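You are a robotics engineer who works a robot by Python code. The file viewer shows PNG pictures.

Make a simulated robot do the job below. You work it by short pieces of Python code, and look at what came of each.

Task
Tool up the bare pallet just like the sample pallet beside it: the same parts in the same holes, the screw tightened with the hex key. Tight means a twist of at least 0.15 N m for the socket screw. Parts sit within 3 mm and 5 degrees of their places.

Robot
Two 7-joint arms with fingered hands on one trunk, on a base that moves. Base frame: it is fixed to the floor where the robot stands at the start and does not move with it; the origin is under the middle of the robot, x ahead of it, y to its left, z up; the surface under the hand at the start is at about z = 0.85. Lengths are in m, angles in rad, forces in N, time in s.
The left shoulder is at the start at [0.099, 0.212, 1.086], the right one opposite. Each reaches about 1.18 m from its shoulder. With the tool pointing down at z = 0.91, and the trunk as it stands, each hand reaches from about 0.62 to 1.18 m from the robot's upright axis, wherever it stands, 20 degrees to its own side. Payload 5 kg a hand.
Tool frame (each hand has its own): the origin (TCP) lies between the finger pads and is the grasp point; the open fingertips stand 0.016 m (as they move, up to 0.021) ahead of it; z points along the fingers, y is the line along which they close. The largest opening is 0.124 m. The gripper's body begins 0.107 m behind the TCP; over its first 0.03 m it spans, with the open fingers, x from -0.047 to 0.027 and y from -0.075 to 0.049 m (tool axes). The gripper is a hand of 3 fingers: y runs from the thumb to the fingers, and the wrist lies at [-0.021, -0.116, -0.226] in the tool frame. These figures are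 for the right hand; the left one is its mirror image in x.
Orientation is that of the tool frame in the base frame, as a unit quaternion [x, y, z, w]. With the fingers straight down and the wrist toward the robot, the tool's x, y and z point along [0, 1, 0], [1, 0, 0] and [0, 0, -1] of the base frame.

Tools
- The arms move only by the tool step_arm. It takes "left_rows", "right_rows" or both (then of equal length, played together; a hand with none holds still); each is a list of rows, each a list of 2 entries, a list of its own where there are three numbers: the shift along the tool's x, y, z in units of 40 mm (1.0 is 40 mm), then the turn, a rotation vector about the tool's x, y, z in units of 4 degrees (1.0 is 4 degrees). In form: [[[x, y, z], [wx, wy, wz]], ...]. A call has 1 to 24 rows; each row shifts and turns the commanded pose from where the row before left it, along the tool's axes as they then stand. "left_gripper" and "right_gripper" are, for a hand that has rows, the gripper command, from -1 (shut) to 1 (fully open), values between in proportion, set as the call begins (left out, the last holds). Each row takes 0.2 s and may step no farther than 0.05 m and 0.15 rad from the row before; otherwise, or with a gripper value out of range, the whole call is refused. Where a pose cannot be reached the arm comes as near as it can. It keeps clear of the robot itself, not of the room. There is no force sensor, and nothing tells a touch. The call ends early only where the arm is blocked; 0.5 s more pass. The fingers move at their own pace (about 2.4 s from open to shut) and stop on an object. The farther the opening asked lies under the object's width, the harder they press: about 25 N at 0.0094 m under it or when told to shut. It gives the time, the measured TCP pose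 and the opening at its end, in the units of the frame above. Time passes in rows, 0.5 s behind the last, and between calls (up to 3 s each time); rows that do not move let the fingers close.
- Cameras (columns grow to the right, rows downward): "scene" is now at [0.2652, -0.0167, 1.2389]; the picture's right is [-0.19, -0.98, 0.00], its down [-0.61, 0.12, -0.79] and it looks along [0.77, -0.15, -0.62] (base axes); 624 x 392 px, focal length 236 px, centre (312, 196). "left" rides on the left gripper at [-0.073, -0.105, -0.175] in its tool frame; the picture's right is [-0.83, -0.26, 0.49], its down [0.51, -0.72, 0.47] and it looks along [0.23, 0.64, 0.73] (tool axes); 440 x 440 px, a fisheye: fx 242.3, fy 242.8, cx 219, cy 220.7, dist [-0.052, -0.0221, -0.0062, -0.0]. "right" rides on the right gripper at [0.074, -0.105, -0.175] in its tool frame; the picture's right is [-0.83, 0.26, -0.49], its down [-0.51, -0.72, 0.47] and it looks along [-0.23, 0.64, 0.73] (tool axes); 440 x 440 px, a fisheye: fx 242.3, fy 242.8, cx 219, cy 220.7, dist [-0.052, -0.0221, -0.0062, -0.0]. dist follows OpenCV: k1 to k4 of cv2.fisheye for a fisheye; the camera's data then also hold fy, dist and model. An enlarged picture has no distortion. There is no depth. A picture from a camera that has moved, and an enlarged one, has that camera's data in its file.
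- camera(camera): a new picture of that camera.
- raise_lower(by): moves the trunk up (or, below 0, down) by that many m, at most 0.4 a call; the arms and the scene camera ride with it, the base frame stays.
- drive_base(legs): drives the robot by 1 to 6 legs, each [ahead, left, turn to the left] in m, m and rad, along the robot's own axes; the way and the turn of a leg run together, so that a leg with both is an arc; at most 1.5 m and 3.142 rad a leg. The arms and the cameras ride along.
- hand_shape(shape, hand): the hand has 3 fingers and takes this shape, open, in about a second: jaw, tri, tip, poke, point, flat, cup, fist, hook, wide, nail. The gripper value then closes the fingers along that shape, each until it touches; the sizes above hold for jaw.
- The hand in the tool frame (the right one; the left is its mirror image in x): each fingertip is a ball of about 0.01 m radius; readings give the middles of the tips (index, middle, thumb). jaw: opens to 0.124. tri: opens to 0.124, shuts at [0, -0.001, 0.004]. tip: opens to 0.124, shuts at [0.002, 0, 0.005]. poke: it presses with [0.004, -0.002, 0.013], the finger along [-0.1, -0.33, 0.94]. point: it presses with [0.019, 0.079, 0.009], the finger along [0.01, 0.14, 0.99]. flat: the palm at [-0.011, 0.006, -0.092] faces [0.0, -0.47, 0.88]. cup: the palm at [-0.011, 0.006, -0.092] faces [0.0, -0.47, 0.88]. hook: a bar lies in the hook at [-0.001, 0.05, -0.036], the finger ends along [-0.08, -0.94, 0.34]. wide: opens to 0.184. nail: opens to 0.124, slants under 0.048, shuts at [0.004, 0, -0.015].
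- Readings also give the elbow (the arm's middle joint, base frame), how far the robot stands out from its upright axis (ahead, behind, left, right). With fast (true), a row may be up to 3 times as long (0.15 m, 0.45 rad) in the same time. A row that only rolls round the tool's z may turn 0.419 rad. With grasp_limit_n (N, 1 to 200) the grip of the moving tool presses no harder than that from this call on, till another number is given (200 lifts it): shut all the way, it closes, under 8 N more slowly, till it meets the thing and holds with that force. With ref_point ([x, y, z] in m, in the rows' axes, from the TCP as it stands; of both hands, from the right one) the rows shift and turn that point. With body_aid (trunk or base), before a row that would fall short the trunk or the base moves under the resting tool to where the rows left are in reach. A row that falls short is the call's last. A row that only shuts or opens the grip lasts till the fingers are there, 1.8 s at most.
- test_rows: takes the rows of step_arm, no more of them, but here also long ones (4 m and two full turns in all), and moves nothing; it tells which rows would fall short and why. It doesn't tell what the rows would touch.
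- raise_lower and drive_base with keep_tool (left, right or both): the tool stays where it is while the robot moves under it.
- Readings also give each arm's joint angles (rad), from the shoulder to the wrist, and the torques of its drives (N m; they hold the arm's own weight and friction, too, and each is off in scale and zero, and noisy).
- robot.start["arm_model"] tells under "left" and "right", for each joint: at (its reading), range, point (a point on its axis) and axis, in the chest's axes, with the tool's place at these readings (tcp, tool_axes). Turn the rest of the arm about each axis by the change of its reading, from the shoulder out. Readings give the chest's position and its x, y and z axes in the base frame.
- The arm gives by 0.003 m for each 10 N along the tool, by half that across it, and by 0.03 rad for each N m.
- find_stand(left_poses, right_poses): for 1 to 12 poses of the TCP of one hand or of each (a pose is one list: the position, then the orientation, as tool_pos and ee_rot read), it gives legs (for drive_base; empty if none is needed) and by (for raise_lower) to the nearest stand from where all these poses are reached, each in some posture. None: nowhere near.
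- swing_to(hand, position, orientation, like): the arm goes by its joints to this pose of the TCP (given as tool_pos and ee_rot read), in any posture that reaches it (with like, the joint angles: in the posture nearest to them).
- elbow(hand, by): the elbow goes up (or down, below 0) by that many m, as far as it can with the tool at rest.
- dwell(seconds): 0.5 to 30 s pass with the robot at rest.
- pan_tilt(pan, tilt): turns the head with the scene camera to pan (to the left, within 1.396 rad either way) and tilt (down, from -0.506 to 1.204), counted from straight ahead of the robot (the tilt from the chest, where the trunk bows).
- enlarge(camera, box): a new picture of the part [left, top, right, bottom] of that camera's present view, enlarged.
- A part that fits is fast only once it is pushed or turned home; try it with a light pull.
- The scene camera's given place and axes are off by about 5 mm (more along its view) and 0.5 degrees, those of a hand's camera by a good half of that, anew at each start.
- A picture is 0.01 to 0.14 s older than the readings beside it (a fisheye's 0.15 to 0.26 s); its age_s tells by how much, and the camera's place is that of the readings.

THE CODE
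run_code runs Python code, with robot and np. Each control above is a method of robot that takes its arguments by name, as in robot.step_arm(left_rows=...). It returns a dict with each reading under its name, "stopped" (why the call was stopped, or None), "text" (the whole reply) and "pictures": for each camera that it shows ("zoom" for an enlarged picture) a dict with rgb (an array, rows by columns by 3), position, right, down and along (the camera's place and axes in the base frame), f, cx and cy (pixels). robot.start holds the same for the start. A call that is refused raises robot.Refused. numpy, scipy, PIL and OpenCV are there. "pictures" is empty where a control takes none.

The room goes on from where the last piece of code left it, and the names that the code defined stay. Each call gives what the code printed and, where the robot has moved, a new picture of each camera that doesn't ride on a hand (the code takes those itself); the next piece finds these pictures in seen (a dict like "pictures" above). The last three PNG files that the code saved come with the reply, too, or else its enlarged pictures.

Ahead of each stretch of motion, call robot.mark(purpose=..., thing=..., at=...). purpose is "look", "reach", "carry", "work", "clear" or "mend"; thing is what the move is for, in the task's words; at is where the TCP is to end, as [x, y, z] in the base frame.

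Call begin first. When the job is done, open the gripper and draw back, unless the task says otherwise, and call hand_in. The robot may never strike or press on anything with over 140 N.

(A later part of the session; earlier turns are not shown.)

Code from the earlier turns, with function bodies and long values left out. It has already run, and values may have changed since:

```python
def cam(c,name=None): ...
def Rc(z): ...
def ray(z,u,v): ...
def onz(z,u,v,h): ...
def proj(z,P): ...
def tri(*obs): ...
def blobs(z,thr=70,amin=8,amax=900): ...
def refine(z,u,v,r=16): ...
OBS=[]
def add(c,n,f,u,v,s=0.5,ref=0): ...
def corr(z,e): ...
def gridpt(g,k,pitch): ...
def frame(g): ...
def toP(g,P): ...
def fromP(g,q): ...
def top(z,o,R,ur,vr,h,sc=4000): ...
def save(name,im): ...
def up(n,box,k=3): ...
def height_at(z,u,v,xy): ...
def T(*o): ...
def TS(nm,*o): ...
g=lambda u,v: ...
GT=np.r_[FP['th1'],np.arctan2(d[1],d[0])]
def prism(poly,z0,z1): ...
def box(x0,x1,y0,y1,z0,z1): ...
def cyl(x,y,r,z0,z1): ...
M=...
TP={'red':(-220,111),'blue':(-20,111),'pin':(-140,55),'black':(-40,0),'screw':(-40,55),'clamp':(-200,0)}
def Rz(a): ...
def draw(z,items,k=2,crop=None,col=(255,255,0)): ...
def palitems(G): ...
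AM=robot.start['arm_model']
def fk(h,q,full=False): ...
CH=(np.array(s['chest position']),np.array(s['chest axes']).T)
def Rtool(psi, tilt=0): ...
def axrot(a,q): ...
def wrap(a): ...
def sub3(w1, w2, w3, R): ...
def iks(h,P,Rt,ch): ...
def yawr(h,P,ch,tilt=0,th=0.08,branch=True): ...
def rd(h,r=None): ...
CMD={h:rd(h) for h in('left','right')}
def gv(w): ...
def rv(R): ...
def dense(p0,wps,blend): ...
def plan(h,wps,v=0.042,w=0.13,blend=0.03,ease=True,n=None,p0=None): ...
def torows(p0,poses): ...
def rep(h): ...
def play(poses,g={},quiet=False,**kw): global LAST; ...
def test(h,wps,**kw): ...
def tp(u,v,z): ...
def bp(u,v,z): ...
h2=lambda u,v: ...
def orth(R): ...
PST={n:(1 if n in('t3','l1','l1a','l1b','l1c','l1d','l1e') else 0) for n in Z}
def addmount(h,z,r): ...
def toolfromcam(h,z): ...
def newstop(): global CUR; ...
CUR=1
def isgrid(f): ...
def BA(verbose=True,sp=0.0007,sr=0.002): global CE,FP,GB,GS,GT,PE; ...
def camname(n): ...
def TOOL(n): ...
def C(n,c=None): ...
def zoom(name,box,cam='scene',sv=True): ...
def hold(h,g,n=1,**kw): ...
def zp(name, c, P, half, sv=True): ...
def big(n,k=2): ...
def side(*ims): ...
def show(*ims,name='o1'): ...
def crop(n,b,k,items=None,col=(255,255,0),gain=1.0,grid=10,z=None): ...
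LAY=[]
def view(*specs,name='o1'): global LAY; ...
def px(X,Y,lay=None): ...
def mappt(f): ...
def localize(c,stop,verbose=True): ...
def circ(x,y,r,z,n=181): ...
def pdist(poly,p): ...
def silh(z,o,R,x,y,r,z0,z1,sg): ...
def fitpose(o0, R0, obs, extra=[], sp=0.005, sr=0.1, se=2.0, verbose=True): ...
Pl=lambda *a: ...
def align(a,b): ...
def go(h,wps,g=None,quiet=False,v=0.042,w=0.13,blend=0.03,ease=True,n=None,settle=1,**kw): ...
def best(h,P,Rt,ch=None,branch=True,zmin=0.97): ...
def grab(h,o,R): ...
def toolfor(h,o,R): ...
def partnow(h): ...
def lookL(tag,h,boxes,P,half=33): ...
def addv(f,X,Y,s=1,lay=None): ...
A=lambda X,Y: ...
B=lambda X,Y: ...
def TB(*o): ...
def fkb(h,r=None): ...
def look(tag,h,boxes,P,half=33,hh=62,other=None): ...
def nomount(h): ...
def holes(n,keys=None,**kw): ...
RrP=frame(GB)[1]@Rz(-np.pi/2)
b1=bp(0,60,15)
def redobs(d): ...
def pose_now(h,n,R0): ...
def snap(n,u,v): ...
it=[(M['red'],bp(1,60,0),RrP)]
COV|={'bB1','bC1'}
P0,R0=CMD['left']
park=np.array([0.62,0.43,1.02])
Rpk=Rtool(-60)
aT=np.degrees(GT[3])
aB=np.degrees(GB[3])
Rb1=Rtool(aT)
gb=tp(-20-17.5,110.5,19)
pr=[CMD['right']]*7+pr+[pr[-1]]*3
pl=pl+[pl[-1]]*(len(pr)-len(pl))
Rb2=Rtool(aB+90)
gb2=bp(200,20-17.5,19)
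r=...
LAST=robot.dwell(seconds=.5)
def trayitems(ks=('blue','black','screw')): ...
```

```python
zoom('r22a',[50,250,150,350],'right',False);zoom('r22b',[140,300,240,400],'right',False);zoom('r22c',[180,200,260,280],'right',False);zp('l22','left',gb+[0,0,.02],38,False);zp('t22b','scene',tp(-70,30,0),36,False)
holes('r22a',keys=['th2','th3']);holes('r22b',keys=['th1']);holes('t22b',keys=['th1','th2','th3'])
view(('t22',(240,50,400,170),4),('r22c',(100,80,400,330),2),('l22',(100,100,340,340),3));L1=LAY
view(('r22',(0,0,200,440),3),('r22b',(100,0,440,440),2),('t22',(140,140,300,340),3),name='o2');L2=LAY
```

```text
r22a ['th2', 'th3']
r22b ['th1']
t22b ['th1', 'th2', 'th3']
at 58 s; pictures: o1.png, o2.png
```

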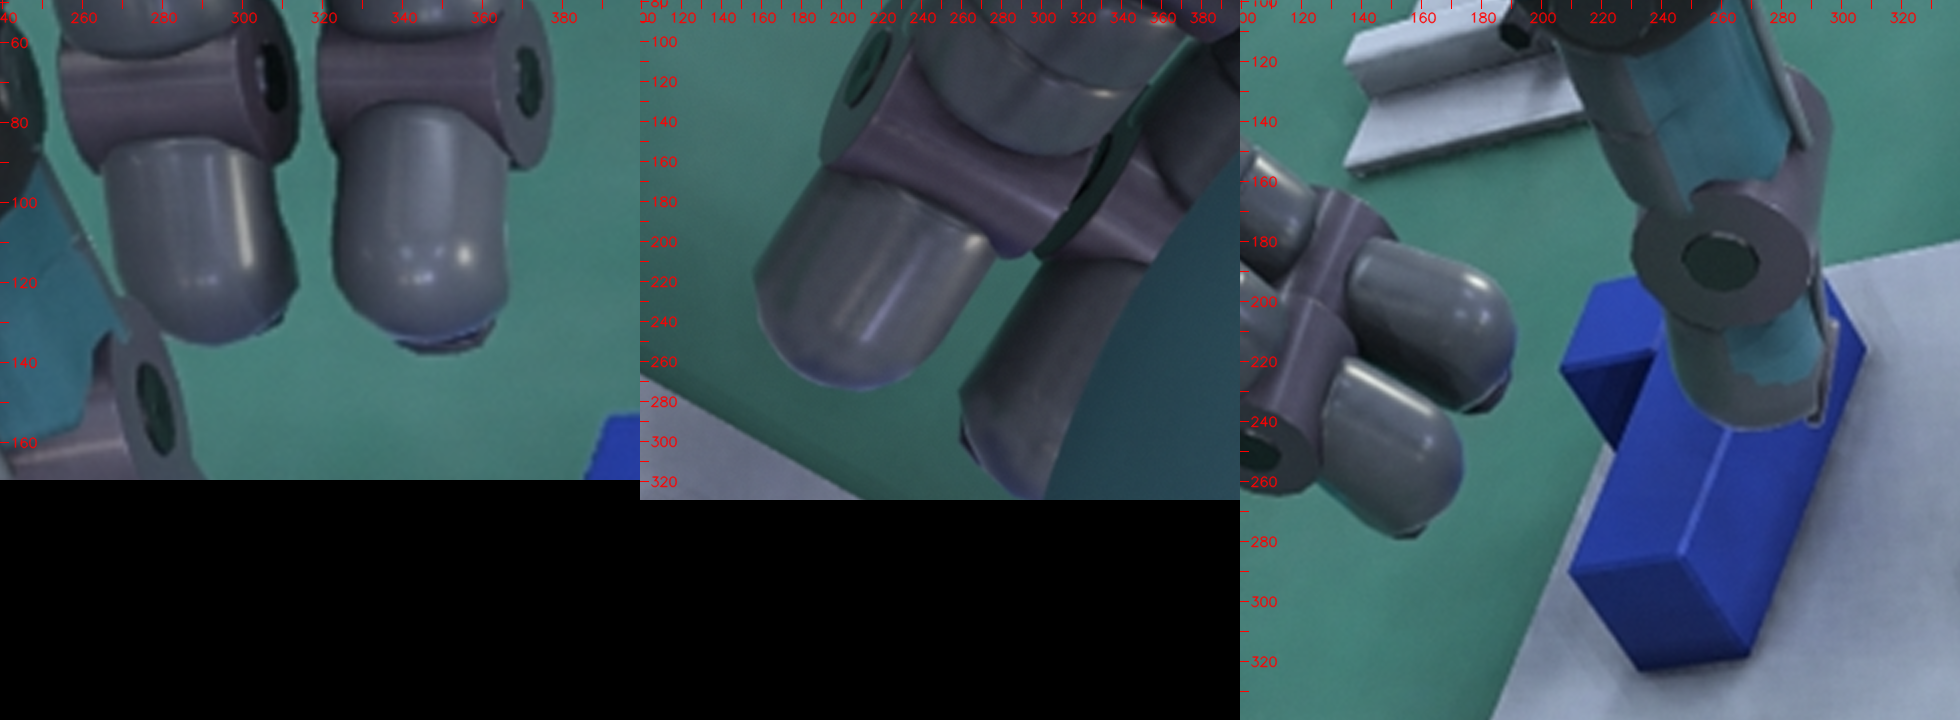

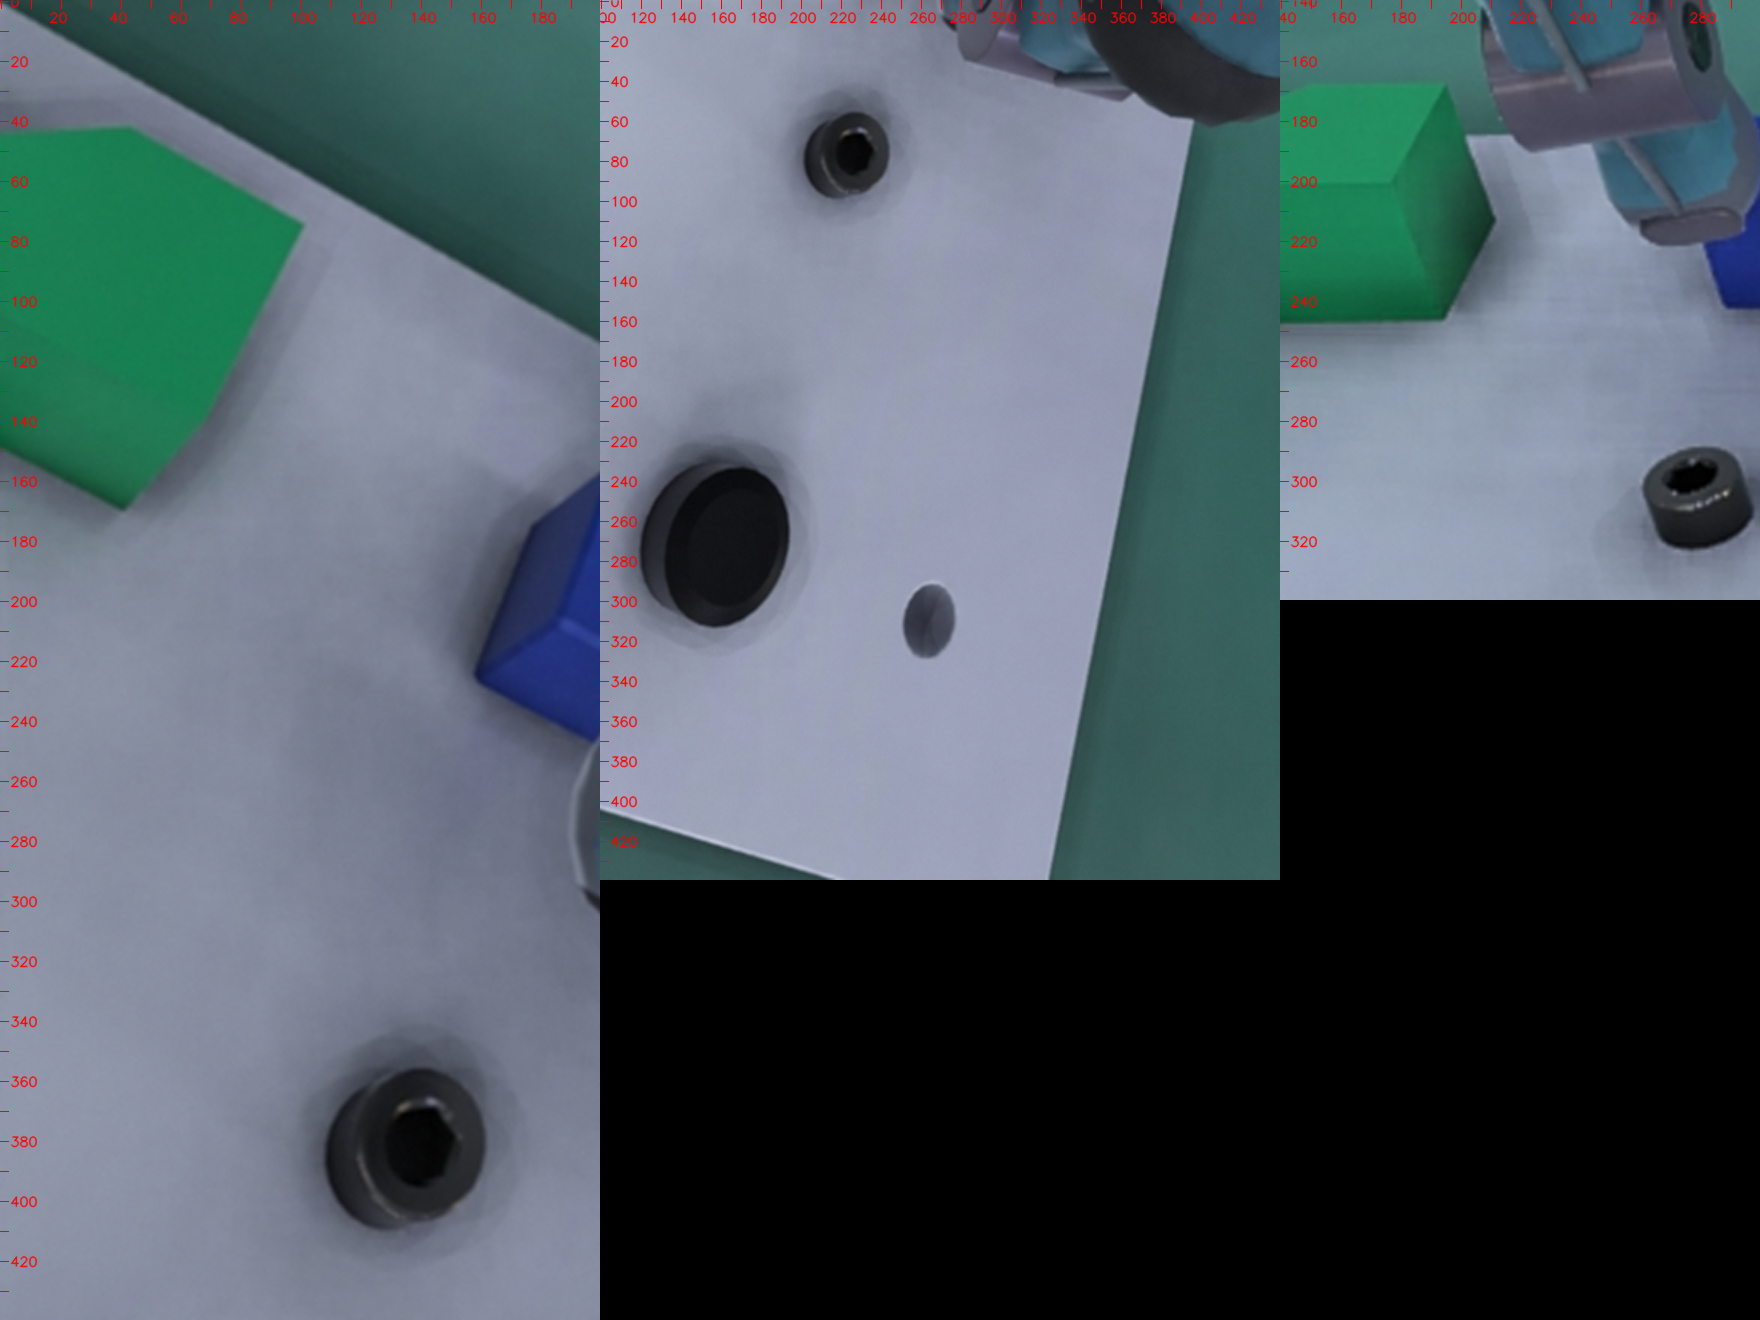

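```python
for k,X,Y in((0,210,258),(1,421,255),(0,860,290),(0,1402,470),(1,1455,348)): addv(('tip','right',CUR,k),X,Y,2,L1)
addv('g2',124,511,1,L2);addv('g2',1445,319,1,L2);addv('screw',420,1144,1,L2);addv('screw',1693,477,1,L2)
zoom('l22a',[220,120,300,200],'left',False);zoom('l22b',[215,175,295,255],'left',False);holes('l22a',keys=['th1','th2','th3']);holes('l22b',keys=['th2','th3'])
# keep the fit small: drop stops that only repeat the same view
OBS[:]=[o for o in OBS if PST[o[1]] not in(5,6,12,13,18,19,20,21,3)]
BA(sp=.001,sr=.003)
print(TOOL('r22')[0],rd('right')[0],CMD['right'][0],np.degrees(rv(TOOL('r22')[1]@CMD['right'][1].T)))
view(('t22',(200,130,460,340),3,trayitems()),('r22',(100,130,340,420),3,trayitems()))
```

```text
l22a ['th1', 'th2', 'th3']
l22b ['th2', 'th3']
cost 61.3 858 {'scene': array([-0.0042,  0.0008,  0.0018, -0.0191,  0.0142, -0.0017]), 'left': array([-0.0019,  0.0002,  0.0016,  0.0027,  0.0005, -0.0005]), 'right': array([ 0.0005,  0.0002, -0.0075, -0.0021,  0.0025, -0.0047])}
GB [ 0.5646 -0.2036  0.8777 -0.1057] GS [ 0.7755 -0.582   0.8778 -1.7289] GT [ 0.6338  0.0931  0.8731 -0.1594]
('left', 0) [ 1.   1.6  0.1  1.8 -1.3  0.5];('left', 1) [ 0.  -0.2  0.5 -4.3 -0.5 -0.1];('left', 4) [ 0.3 -0.2  0.1  0.1  5.5  1.4];('left', 7) [-0.9 -0.5  2.8 -0.3  0.4  0.2];('left', 11) [-0.8 -0.8 -0.4 -1.9  0.9  1.1];('left', 17) [ 0.3  1.1 -0.9  0.5 -0.6 -0.1];('left', 22) [-0.9 -0.   0.4 -1.3 -1.1  0.1];('right', 0) [-0.5  0.9 -0.5 -0.6  0.3  0.8];('right', 11) [-0.4  1.  -0.6 -0.1  0.2  0.5];('right', 14) [-0.5  0.9 -0.7  0.7 -0.2  0.8];('right', 17) [-0.5  0.5 -0.8  0.1 -0.2  0.1];('right', 22) [-0.   0.3 -0.8  0.8 -0.1 -0.1];('scene', 0) [-0.1 -0.   0.2  0.1  0.   0. ];('scene', 1) [-0.1 -0.  -0.1 -0.1  0.1  0. ];('scene', 4) [ 0.   0.   0.   0.  -0.1 -0.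 ];('scene', 7) [ 0.   0.  -0.1 -0.1 -0.  -0. ];('scene', 11) [ 0. -0.  0.  0. -0.  0.];('scene', 14) [-0.   0.   0.   0.   0.  -0.1];('scene', 17) [ 0.1  0.  -0.1  0.  -0.  -0. ];('scene', 22) [ 0.  -0.   0.  -0.1 -0.   0. ];
out [('l1a', ('tip', 'left', 1, 1), array([0.4, 2.4])), ('l22', ('tip', 'right', 22, 0), array([-0.6, -2.4])), ('l22', ('tip', 'right', 22, 1), array([ 0.1, -2.2]))]
[0.7467 0.114  0.9231] [0.7464 0.1135 0.9225] [0.7489 0.1129 0.9236] [-0.0437 -0.0634 -0.0132]
at 58 s; pictures: o1.png
```

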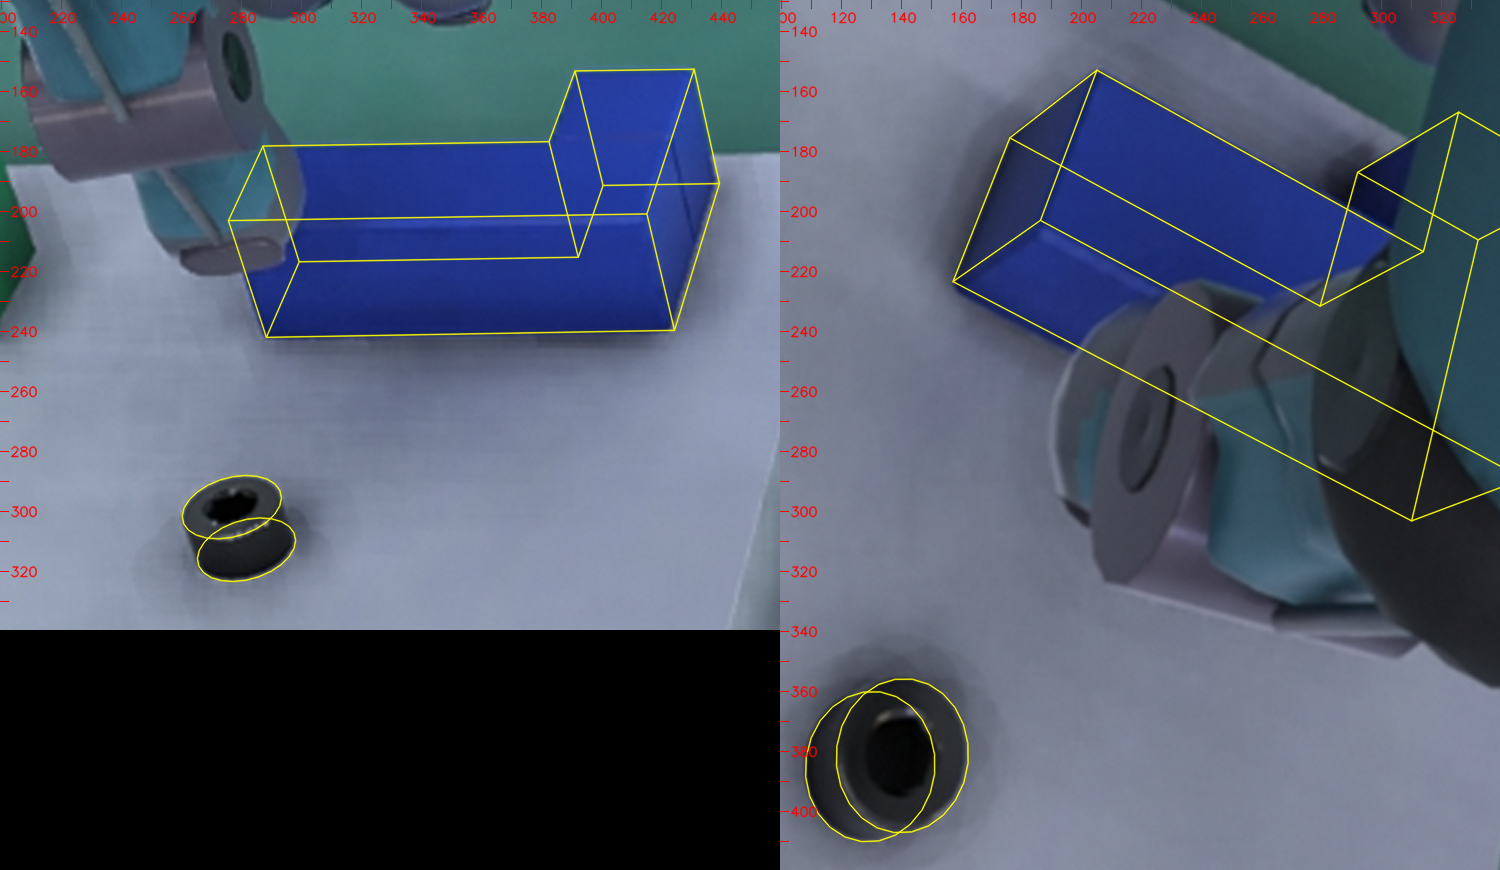

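```python
aT=np.degrees(GT[3]);aB=np.degrees(GB[3])
CMD['right']=TOOL('r22');Rb1=Rtool(aT);gb=tp(-37.5,110.7,18.5)
robot.mark(purpose='reach',thing='blue stop',at=gb.tolist())
go('right',[(gb+[0,0,.02],Rb1),(gb,Rb1)],v=.012,blend=.008,settle=0,quiet=True)
hold('right',-1,grasp_limit_n=25);newstop()
zp('t23','scene',gb,33,False);zp('r23','right',gb-[0,0,.01],55,False);zp('l23','left',gb,36,False)
view(('t23',(200,80,500,330),2,trayitems()),('r23',(60,60,360,360),2,trayitems()),('l23',(80,80,360,360),2,trayitems()))
```

```text
right t 60.9 pos [0.7507 0.1123 0.892 ] err mm [ 1.6 -0.3  0.4] rot err deg [-0.09 -0.07 -0.04] w 0.0152 stop None
  tips [[0.0083, 0.014, 0.0059], [-0.0148, 0.0151, 0.0057], [0.0006, -0.0214, 0.0029]] q [2.173, 0.316, -1.484, 1.813, -2.225, 1.689, -1.553] tau [40.82, -0.03, 18.03, 1.13, -1.11, 0.01, 0.18] elb [0.5631, -0.3286, 1.0792] chest [0.0827, -0.0001, 1.1008]
at 61 s; pictures: scene, o1.png
```

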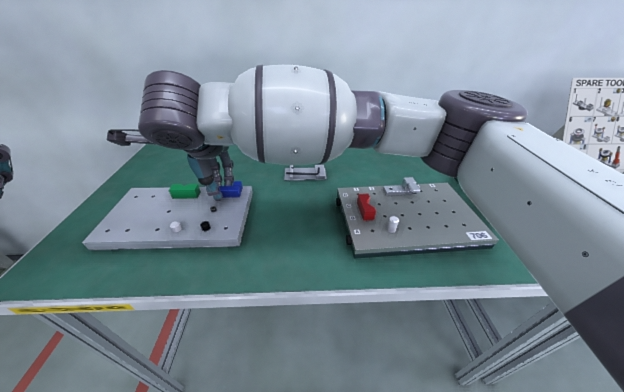

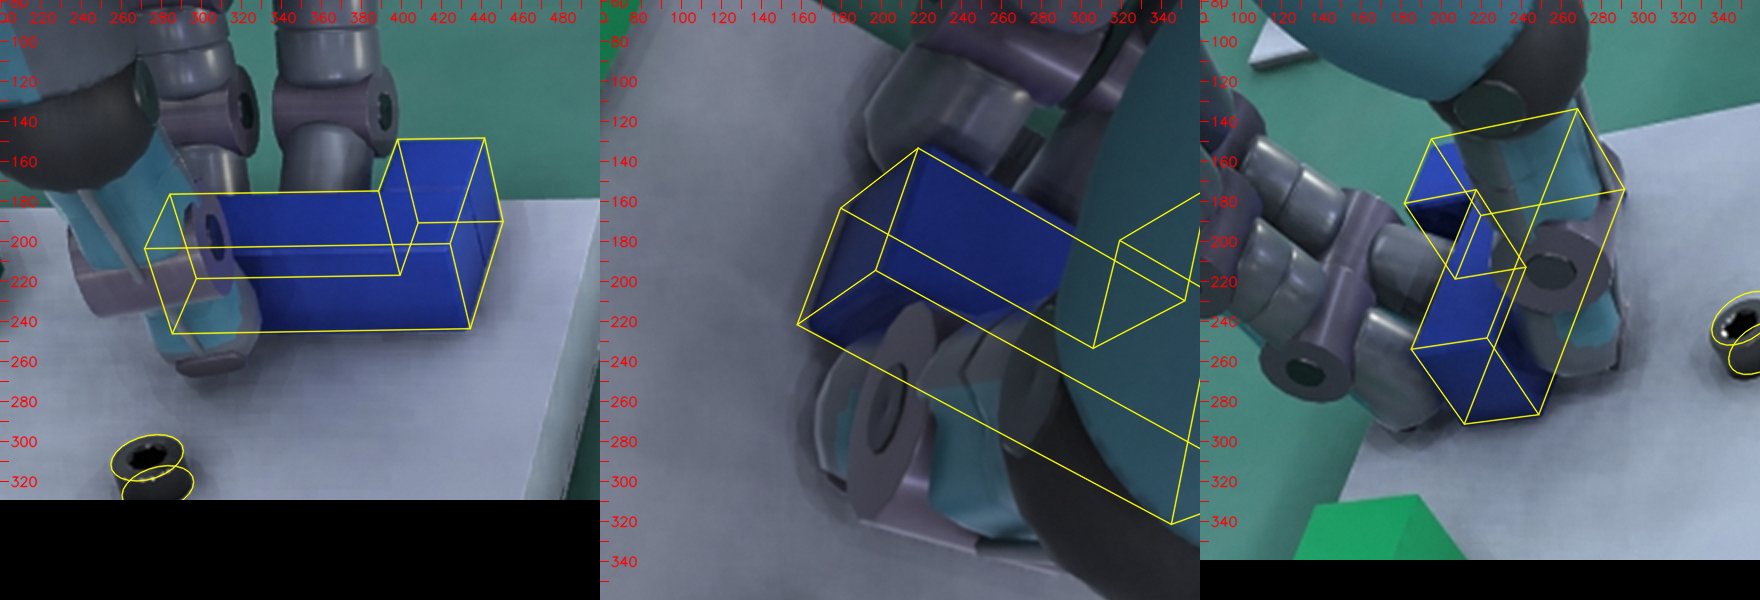

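```python
M['blue']=prism([(-30,-9),(30,-9),(30,27),(12,27),(12,9),(-30,9)],0,22)+cyl(-20,0,4,-9,-9)+cyl(20,0,4,-9,-9)
CMD['right']=TOOL('r23');grab('right',tp(-20,110.2,0),frame(GT)[1])
RbP=frame(GB)[1]@Rz(np.pi/2)
Pd,Rd=toolfor('right',bp(200,20,0),RbP)
P0,R0=CMD['right']
ps=[(P0+[0,0,d],R0) for d in(.003,.008,.015)]
ps+=plan('right',[(P0+[0,0,.07],R0),((P0+Pd)/2+[0,0,.09],Rtool(38)),(Pd+[0,.01,.07],Rd),(Pd+[0,0,.019],Rd)],p0=ps[-1],blend=.03)
print(len(ps))
r=robot.test_rows(right_rows=torows(CMD['right'],ps[:24]));print(r['text'])
if 'every row is in reach' in r['text']:
    robot.mark(purpose='carry',thing='blue stop',at=Pd.tolist())
    ps+=[ps[-1]]*3
    play({'right':ps});newstop()
    a6=bp(200,20,15)
    look('24','right',[[130,120,250,240],[60,170,190,300]],a6);cam('right','r24f');PST['r24f']=CUR
    o,R=pose_now('right','r24',RbP);it=[(M['blue'],o,R)]
    view(('t24',(0,0,624,392),2,it));view(('r24',(0,0,440,440),2,it),('r24f',(0,0,440,440),2),name='o2')
```

```text
20
right hand would fall short: row 14, 15, 16, 17, 18, 19 (row 14: joint 7 at its end (1 is at the shoulder); short by 0.04 m and 0.122 rad; another posture of the arm reaches the last pose; with body_aid the robot looks for a place from which the rows are in reach)
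right fingertips at the last pose, as now bent (base frame): [[0.54, -0.385, 0.911], [0.564, -0.386, 0.911], [0.546, -0.421, 0.913]]
at 61 s; pictures: scene
```

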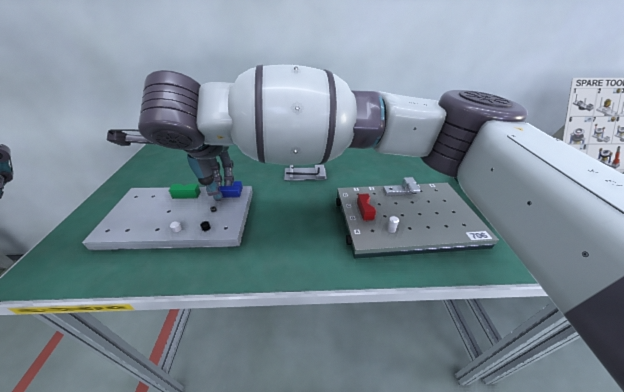

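```python
def track(h,poses,q0=None):
    # rough continuous joint track keeping the elbow near
    q=np.array(q0 if q0 is not None else LAST[h+'_joint angles']);out=[];rg=np.array(AM[h]['range'])
    for P,R in poses:
        r=iks(h,P,R,CH)
        if r is None: out.append(None);continue
        Q,E,mg=r;Qu=q+wrap(Q-q);m=np.minimum(Qu-rg[:,0],rg[:,1]-Qu)
        c=((Qu-q)**2).sum(1)+(np.maximum(0,.3-m)**2).sum(1)*3+np.maximum(0,1.03-E[:,2])**2*30
        i=c.argmin();q=Qu[i];out.append((q.round(2),m[i].min().round(2),E[i].round(2)))
    return out
hi=Pd+[0,0,.075]
def Ry_(a): return Rz(np.radians(a))@R0
wps=[(P0+[0,0,.07],R0),(np.array([.70,-.12,.98]),Ry_(-80)),(np.array([.62,-.30,.98]),Ry_(-170)),(hi,Rz(np.radians(8))@Rd),(Pd+[0,0,.019],Rd)]
ps=[(P0+[0,0,d],R0) for d in(.003,.008,.015)]
ps+=plan('right',wps,p0=ps[-1],blend=.04,w=.147)
print(len(ps))
for t in track('right',ps)[::4]: print(t)
sub=[ps[i] for i in np.linspace(0,len(ps)-1,24).round().astype(int)]
r=robot.test_rows(right_rows=torows(CMD['right'],sub+[])); print(r['text'])
sub=sub[:-2]+[sub[-1],(Pd,Rd)];r=robot.test_rows(right_rows=torows(CMD['right'],sub)); print(r['text'])
```

```text
38
(array([ 2.21,  0.32, -1.5 ,  1.82, -2.2 ,  1.68, -1.54]), np.float64(0.33), array([ 0.57, -0.33,  1.09]))
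(array([ 2.32,  0.33, -1.5 ,  1.82, -2.08,  1.71, -1.53]), np.float64(0.3), array([ 0.56, -0.34,  1.14]))
(array([ 2.56,  0.37, -1.76,  1.85, -1.78,  1.82, -0.97]), np.float64(0.19), array([ 0.53, -0.35,  1.24]))
(array([ 2.78,  0.4 , -2.02,  1.83, -1.43,  1.83, -0.54]), np.float64(0.18), array([ 0.49, -0.37,  1.32]))
(array([ 2.85,  0.46, -2.18,  1.78, -1.13,  1.86, -0.15]), np.float64(0.11), array([ 0.46, -0.4 ,  1.34]))
(array([ 2.85,  0.6 , -2.22,  1.74, -0.9 ,  1.9 ,  0.28]), np.float64(0.11), array([ 0.44, -0.46,  1.32]))
(array([ 2.85,  0.82, -2.21,  1.74, -0.75,  1.87,  0.74]), np.float64(0.12), array([ 0.39, -0.54,  1.28]))
(array([ 2.7 ,  1.08, -1.97,  1.78, -0.73,  1.78,  1.27]), np.float64(0.22), array([ 0.33, -0.62,  1.2 ]))
(array([ 2.75,  1.31, -1.97,  1.87, -0.76,  1.57,  1.71]), np.float64(0.21), array([ 0.24, -0.67,  1.16]))
(array([ 2.24,  1.53, -1.46,  2.01, -0.96,  1.36,  2.11]), np.float64(0.51), array([ 0.16, -0.69,  1.09]))
every row is in reach
right fingertips at the last pose, as now bent (base frame): [[0.54, -0.385, 0.911], [0.564, -0.386, 0.911], [0.545, -0.421, 0.913]]
every row is in reach
right fingertips at the last pose, as now bent (base frame): [[0.54, -0.385, 0.892], [0.564, -0.387, 0.892], [0.546, -0.421, 0.894]]
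at 61 s; pictures: scene
```

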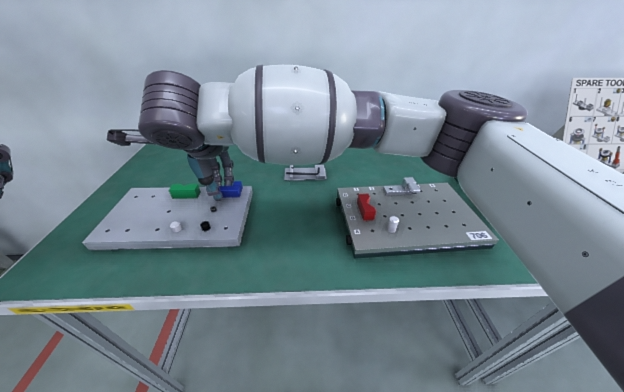

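```python
robot.mark(purpose='carry',thing='blue stop',at=Pd.tolist())
ps+=[ps[-1]]*3
play({'right':ps});newstop()
a6=bp(200,20,15)
look('24','right',[[130,120,250,240],[200,60,320,180]],a6);cam('right','r24f');PST['r24f']=CUR
o,R=pose_now('right','r24',RbP);it=[(M['blue'],o,R)]
view(('t24',(0,0,624,392),2,it));view(('r24',(0,0,440,440),2,it),('r24f',(0,0,440,440),2),name='o2')
```

```text
right t 69.8 pos [ 0.5461 -0.3998  0.9158] err mm [-0.7  0.6 -0.6] rot err deg [-0.06  0.22  0.26] w 0.0121 stop None
  tips [[0.0083, 0.014, 0.0059], [-0.0143, 0.015, 0.0046], [0.0013, -0.0199, 0.0029]] q [2.567, 1.534, -1.824, 2.012, -0.963, 1.318, 2.112] tau [18.79, -11.56, 17.36, -0.45, 1.4, -0.47, 0.0] elb [0.1511, -0.6859, 1.097] chest [0.083, -0.0003, 1.0983]
r24 ['bD6']
r24a ['bA3']
r24b []
t24 ['bA4', 'bA5', 'bA6', 'bB4', 'bB5', 'bC5', 'bD6']
loc right 25 2 [ 0.8  0.3 -0.5 -0.3 -0.  -0.5] rms 0.29 max 0.4
loc scene 25 7 [ 0. -0. -0. -0. -0. -0.] rms 0.09 max 0.2
tool vs cmd [ 1.1  0.  -0.5] [-0.03  0.36  0.12]
part [199.8  21.   18.4] rot(u,v,z) [-0.36 -0.07  0.12]
at 70 s; pictures: scene, r24f.png, o1.png, o2.png
```

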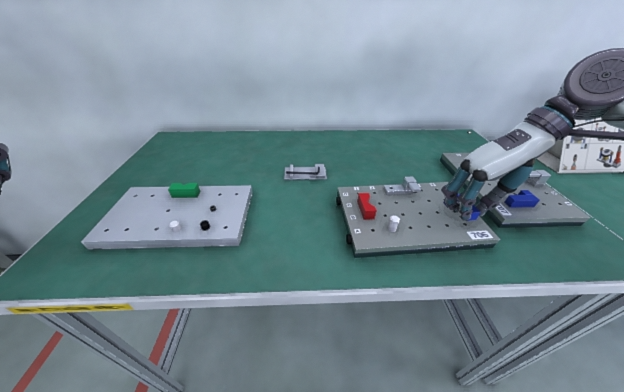

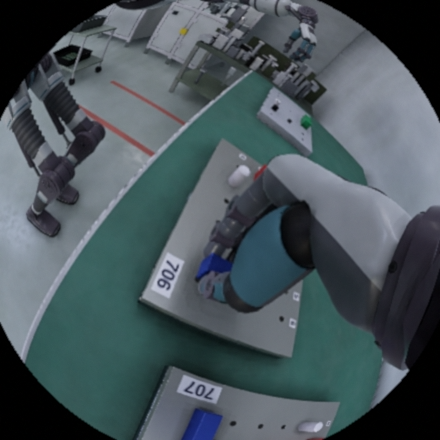

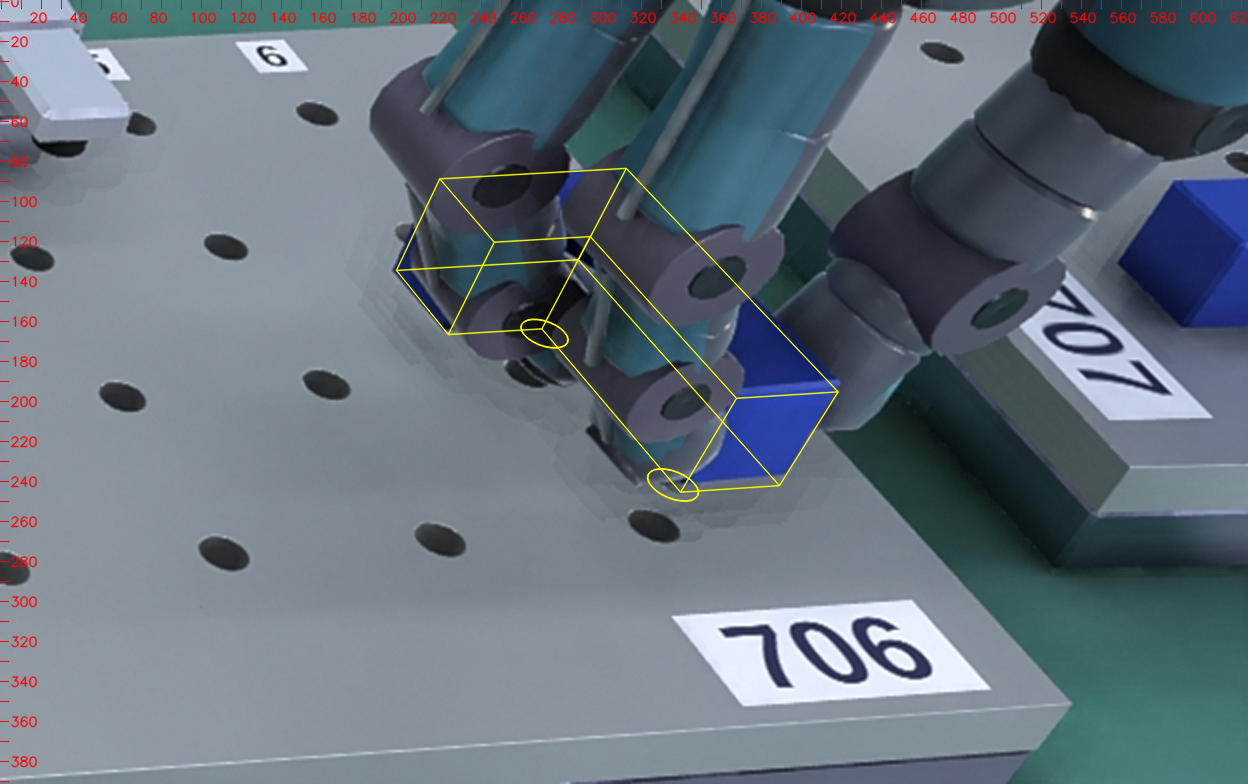

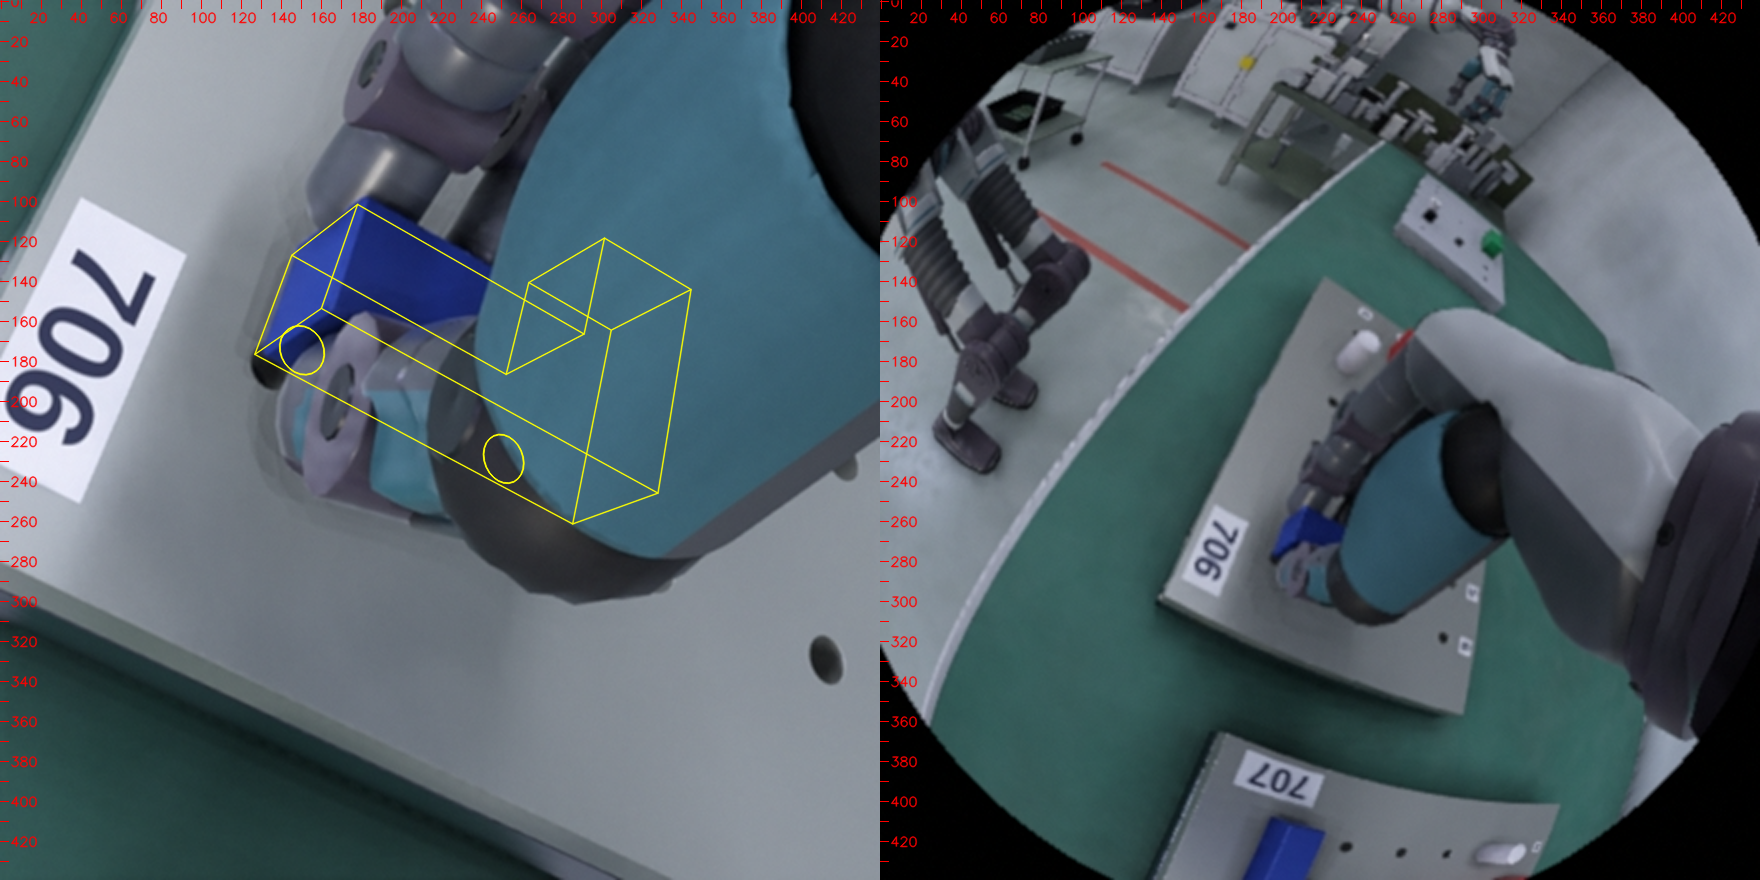

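```python
for f,(u,v) in dict(lab1=(672,616),lab2=(912,599),lab3=(991,688),lab4=(744,706),pc1=(1071,703)).items(): FP[f]=onz(C('t24'),*h2(u,v),GB[2]);add('scene','t24',f,*h2(u,v),.7)
zoom('r24c',[130,225,230,325],'right',False);zoom('r24d',[170,230,245,305],'right',False);zoom('r24e',[215,385,305,440],'right',False)
zp('l24','left',a6,37,False);zp('t24t','scene',tp(-20,80,0),33,False)
FP['th6']=tp(-40,110,0);FP['th7']=tp(0,110,0);holes('t24t',keys=['th6','th7','th1'])
for o_ in OBS:
    if o_[1]=='t24t': print(o_[2],toP(GT,onz(C('t24t'),o_[3],o_[4],GT[2]))*1000)
holes('r24e',keys=['sA3','sA4','sA5','sB5']);holes('l24')
view(('t24',(185,75,435,280),5,None,None,1.3),('l24',(160,160,280,280),6,None,None,1.3));L1=LAY
view(('r24c',(0,60,260,400),3),('r24d',(110,110,360,330),4,None,None,1.5),name='o2');L2=LAY
```

```text
t24t ['th6', 'th7', 'th1']
th6 [-40.2059 110.0743   0.    ]
th7 [ -0.1997 110.1522   0.    ]
th1 [-0.0642  0.0759  0.    ]
r24e ['sA3', 'sA4', 'sA5']
l24 ['bA1', 'bA4', 'bC4', 'bD1']
at 70 s; pictures: o1.png, o2.png
```

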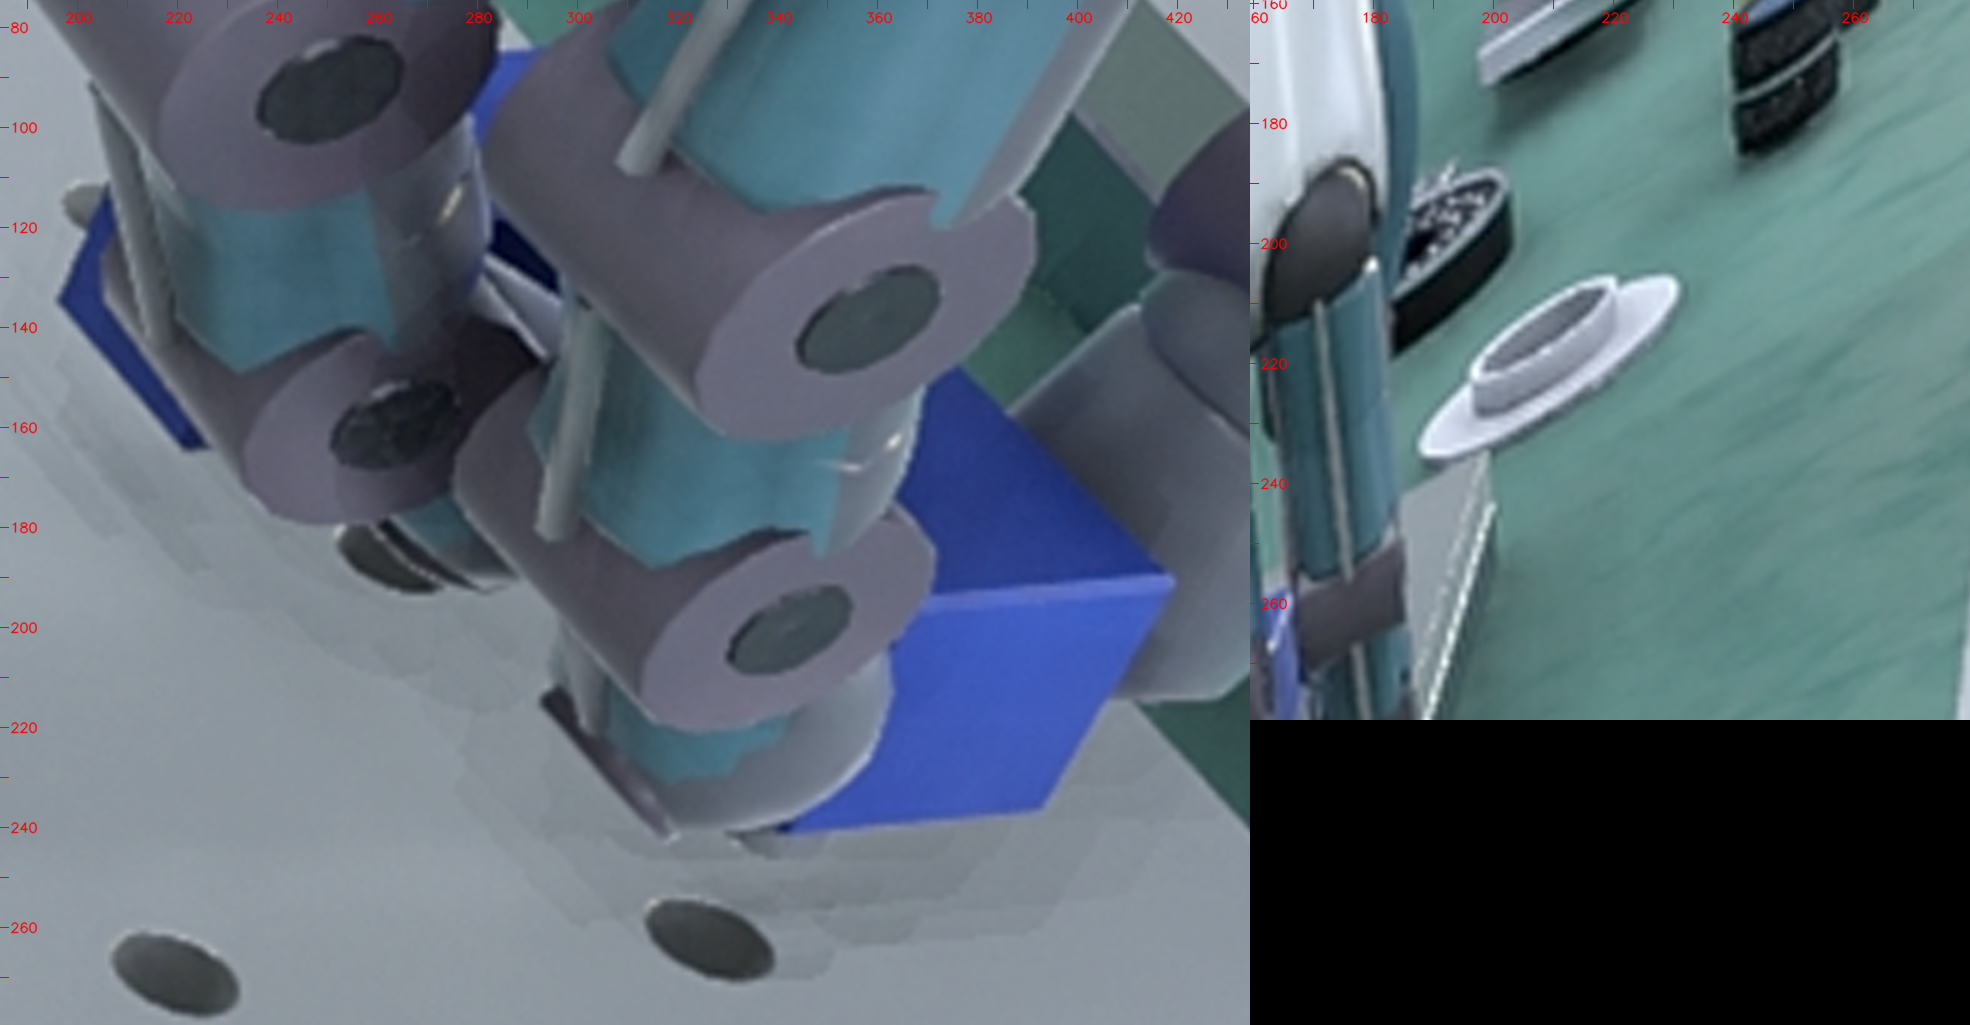

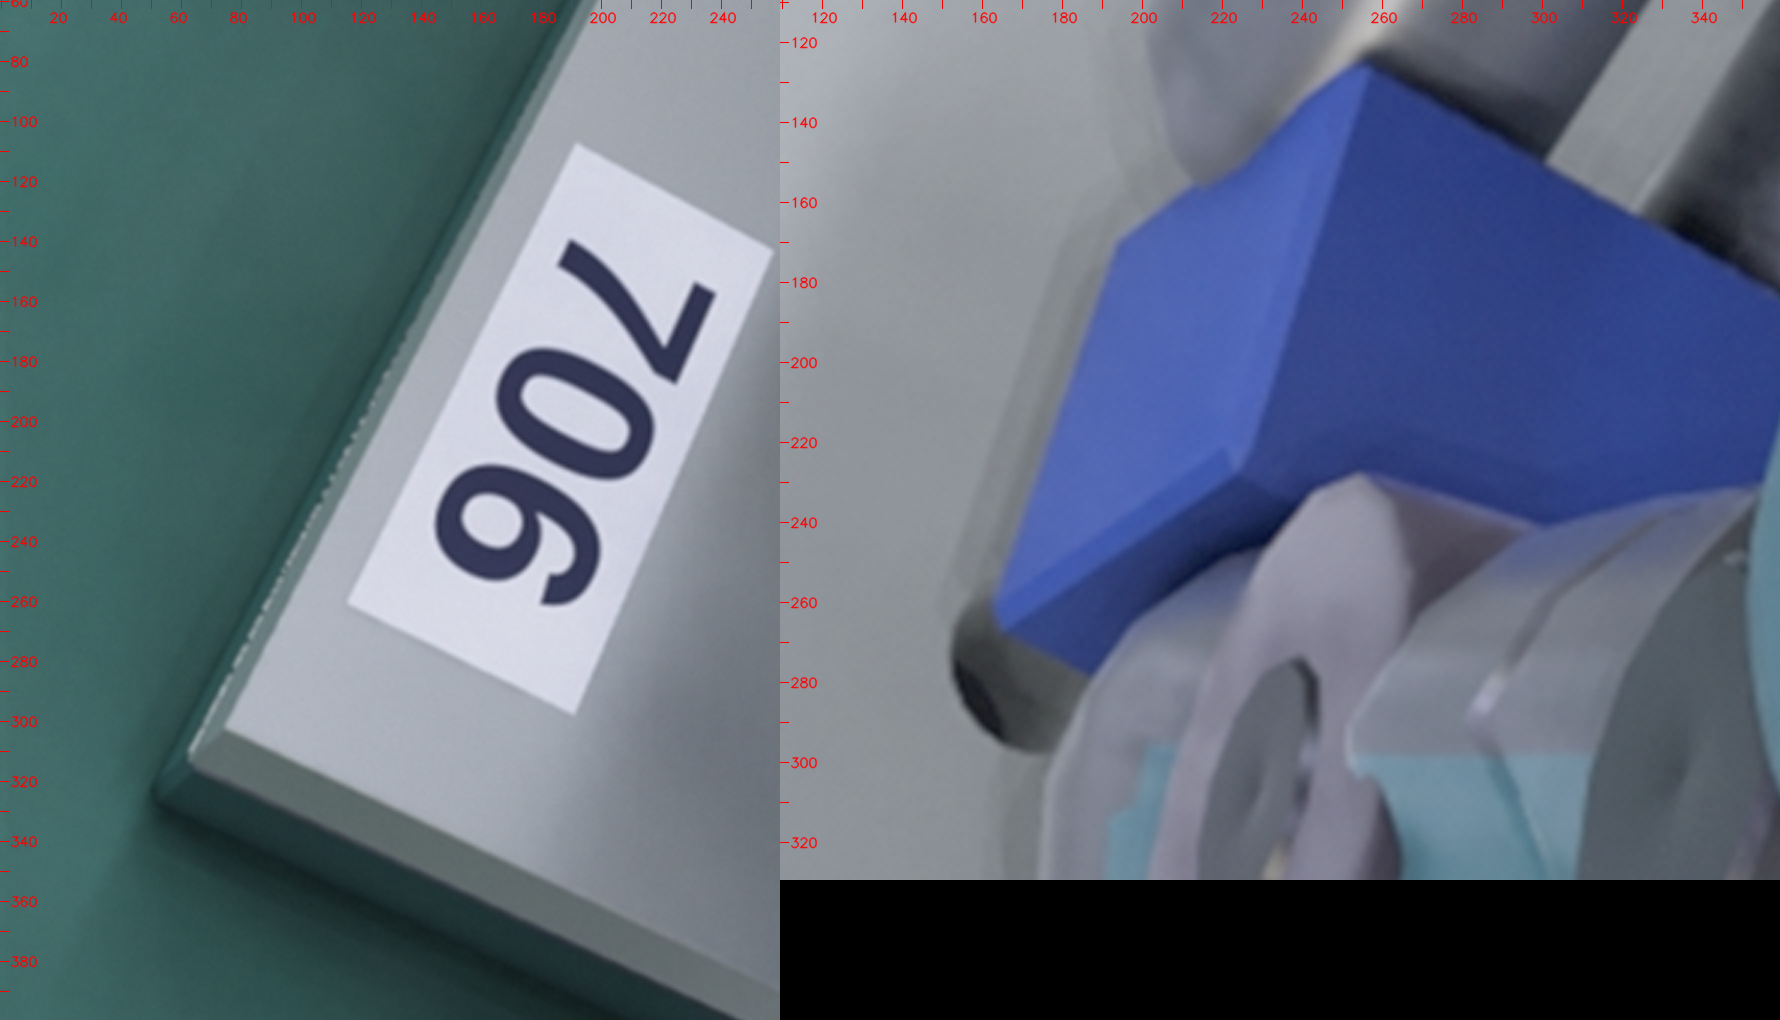

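```python
for f,X,Y in(('lab4',576,143),('lab1',774,251),('lab2',575,715),('lab3',347,603),('pc1',224,728)): addv(f,X,Y,.8,L2)
OBS[:]=[o_ for o_ in OBS if o_[1]!='l24']
localize('right',CUR)
print([(o_[2],(proj(C(o_[1]),mappt(o_[2]))-o_[3:5]).round(1)) for o_ in OBS if o_[0]=='right' and PST[o_[1]]==CUR])
def lx(y,z): return('l',(-30,y,z),(30,y,z))
def ly(x,z): return('l',(x,-9,z),(x,27,z))
def lz(x,y): return('l',(x,y,0),(x,y,22))
obs=[(ly(-29.6,.6),[A(800,832),A(1035,809)]),(lz(-29.5,-8.5),[A(1050,797),A(1165,597)]),(lx(-8.5,21.5),[A(965,370),A(1165,571)]),(ly(-29.5,21.5),[A(940,602),A(1160,582)]),
(ly(29.5,21.5),[A(505,50),A(545,47)]),(lx(26.5,.5),[A(64,304),A(180,441)]),(lz(29.5,26.5),[A(63,290),A(104,200)]),(ly(12.4,.6),[A(195,449)]),
(ly(-30,1),[B(1114,252),B(997,598)]),(ly(-29,22),[B(1360,90),B(1247,460)]),(lz(-30,-8),[B(1222,453),B(1002,601)]),(lz(-29,-9),[B(1237,479),B(1010,624)]),
(lx(9,21),[B(1385,68),B(1580,177),B(1770,285)]),(lx(-9,1),[B(1012,634),B(1082,673)]),(lz(-29.5,8.5),[B(1128,234),B(1185,193),B(1310,102),B(1355,68)])]
o,R,ex=fitpose(bp(200,20,19),RbP,obs,[])
print(toP(GB,o)*1000,np.degrees(frame(GB)[1].T@rv(R@RbP.T)),[(toP(GB,o+R@[x,0,-.01])*1000).round(1) for x in(-.02,.02)])
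it=[(M['blue'],o,R)]
view(('t24',(185,75,435,280),4,it,(255,255,0),1.3),('r24d',(110,110,340,330),4,it,(255,255,0),1.5))
```

```text
loc right 25 10 [ 0.6 -0.2 -0.8  2.6 -4.2  0.8] rms 1.12 max 3.6
[('bD6', array([-0.3, -0.8])), ('bA3', array([ 0.5, -0.2])), ('sA3', array([0.2, 0.3])), ('sA4', array([ 0., -0.])), ('sA5', array([-0.2, -0.3])), ('lab4', array([-0.1,  0.5])), ('lab1', array([-0.2,  0.3])), ('lab2', array([-0.1,  1.4])), ('lab3', array([-0.3,  1.1])), ('pc1', array([ 0.7, -2.9]))]
fit o [ 0.5638 -0.4025  0.8983] d mm [0.5 2.  1.6] rot deg [1.  0.5 4.8] ex [] sd [0.12 0.18 0.16] [0.5 0.3 0.3] 
 res [-0.3  0.7 -1.6  0.5 -1.5  0.9 -0.9  0.2  0.7  0.9 -0.7  1.2  0.2  0.7 -0.9 -2.4  2.1 -1.2  3.2 -1.8 -2.7 -0.2 -0.2  6.7  3.5  0.1 -5.9 -7.7  0.7
  0.5  0.3  0.5]
[197.9546  20.2765  20.5919] [-0.6098  0.9794  4.8054] [array([199.5,   0.2,  10.8]), array([196.1,  40.1,  10.4])]
at 70 s; pictures: o1.png
```

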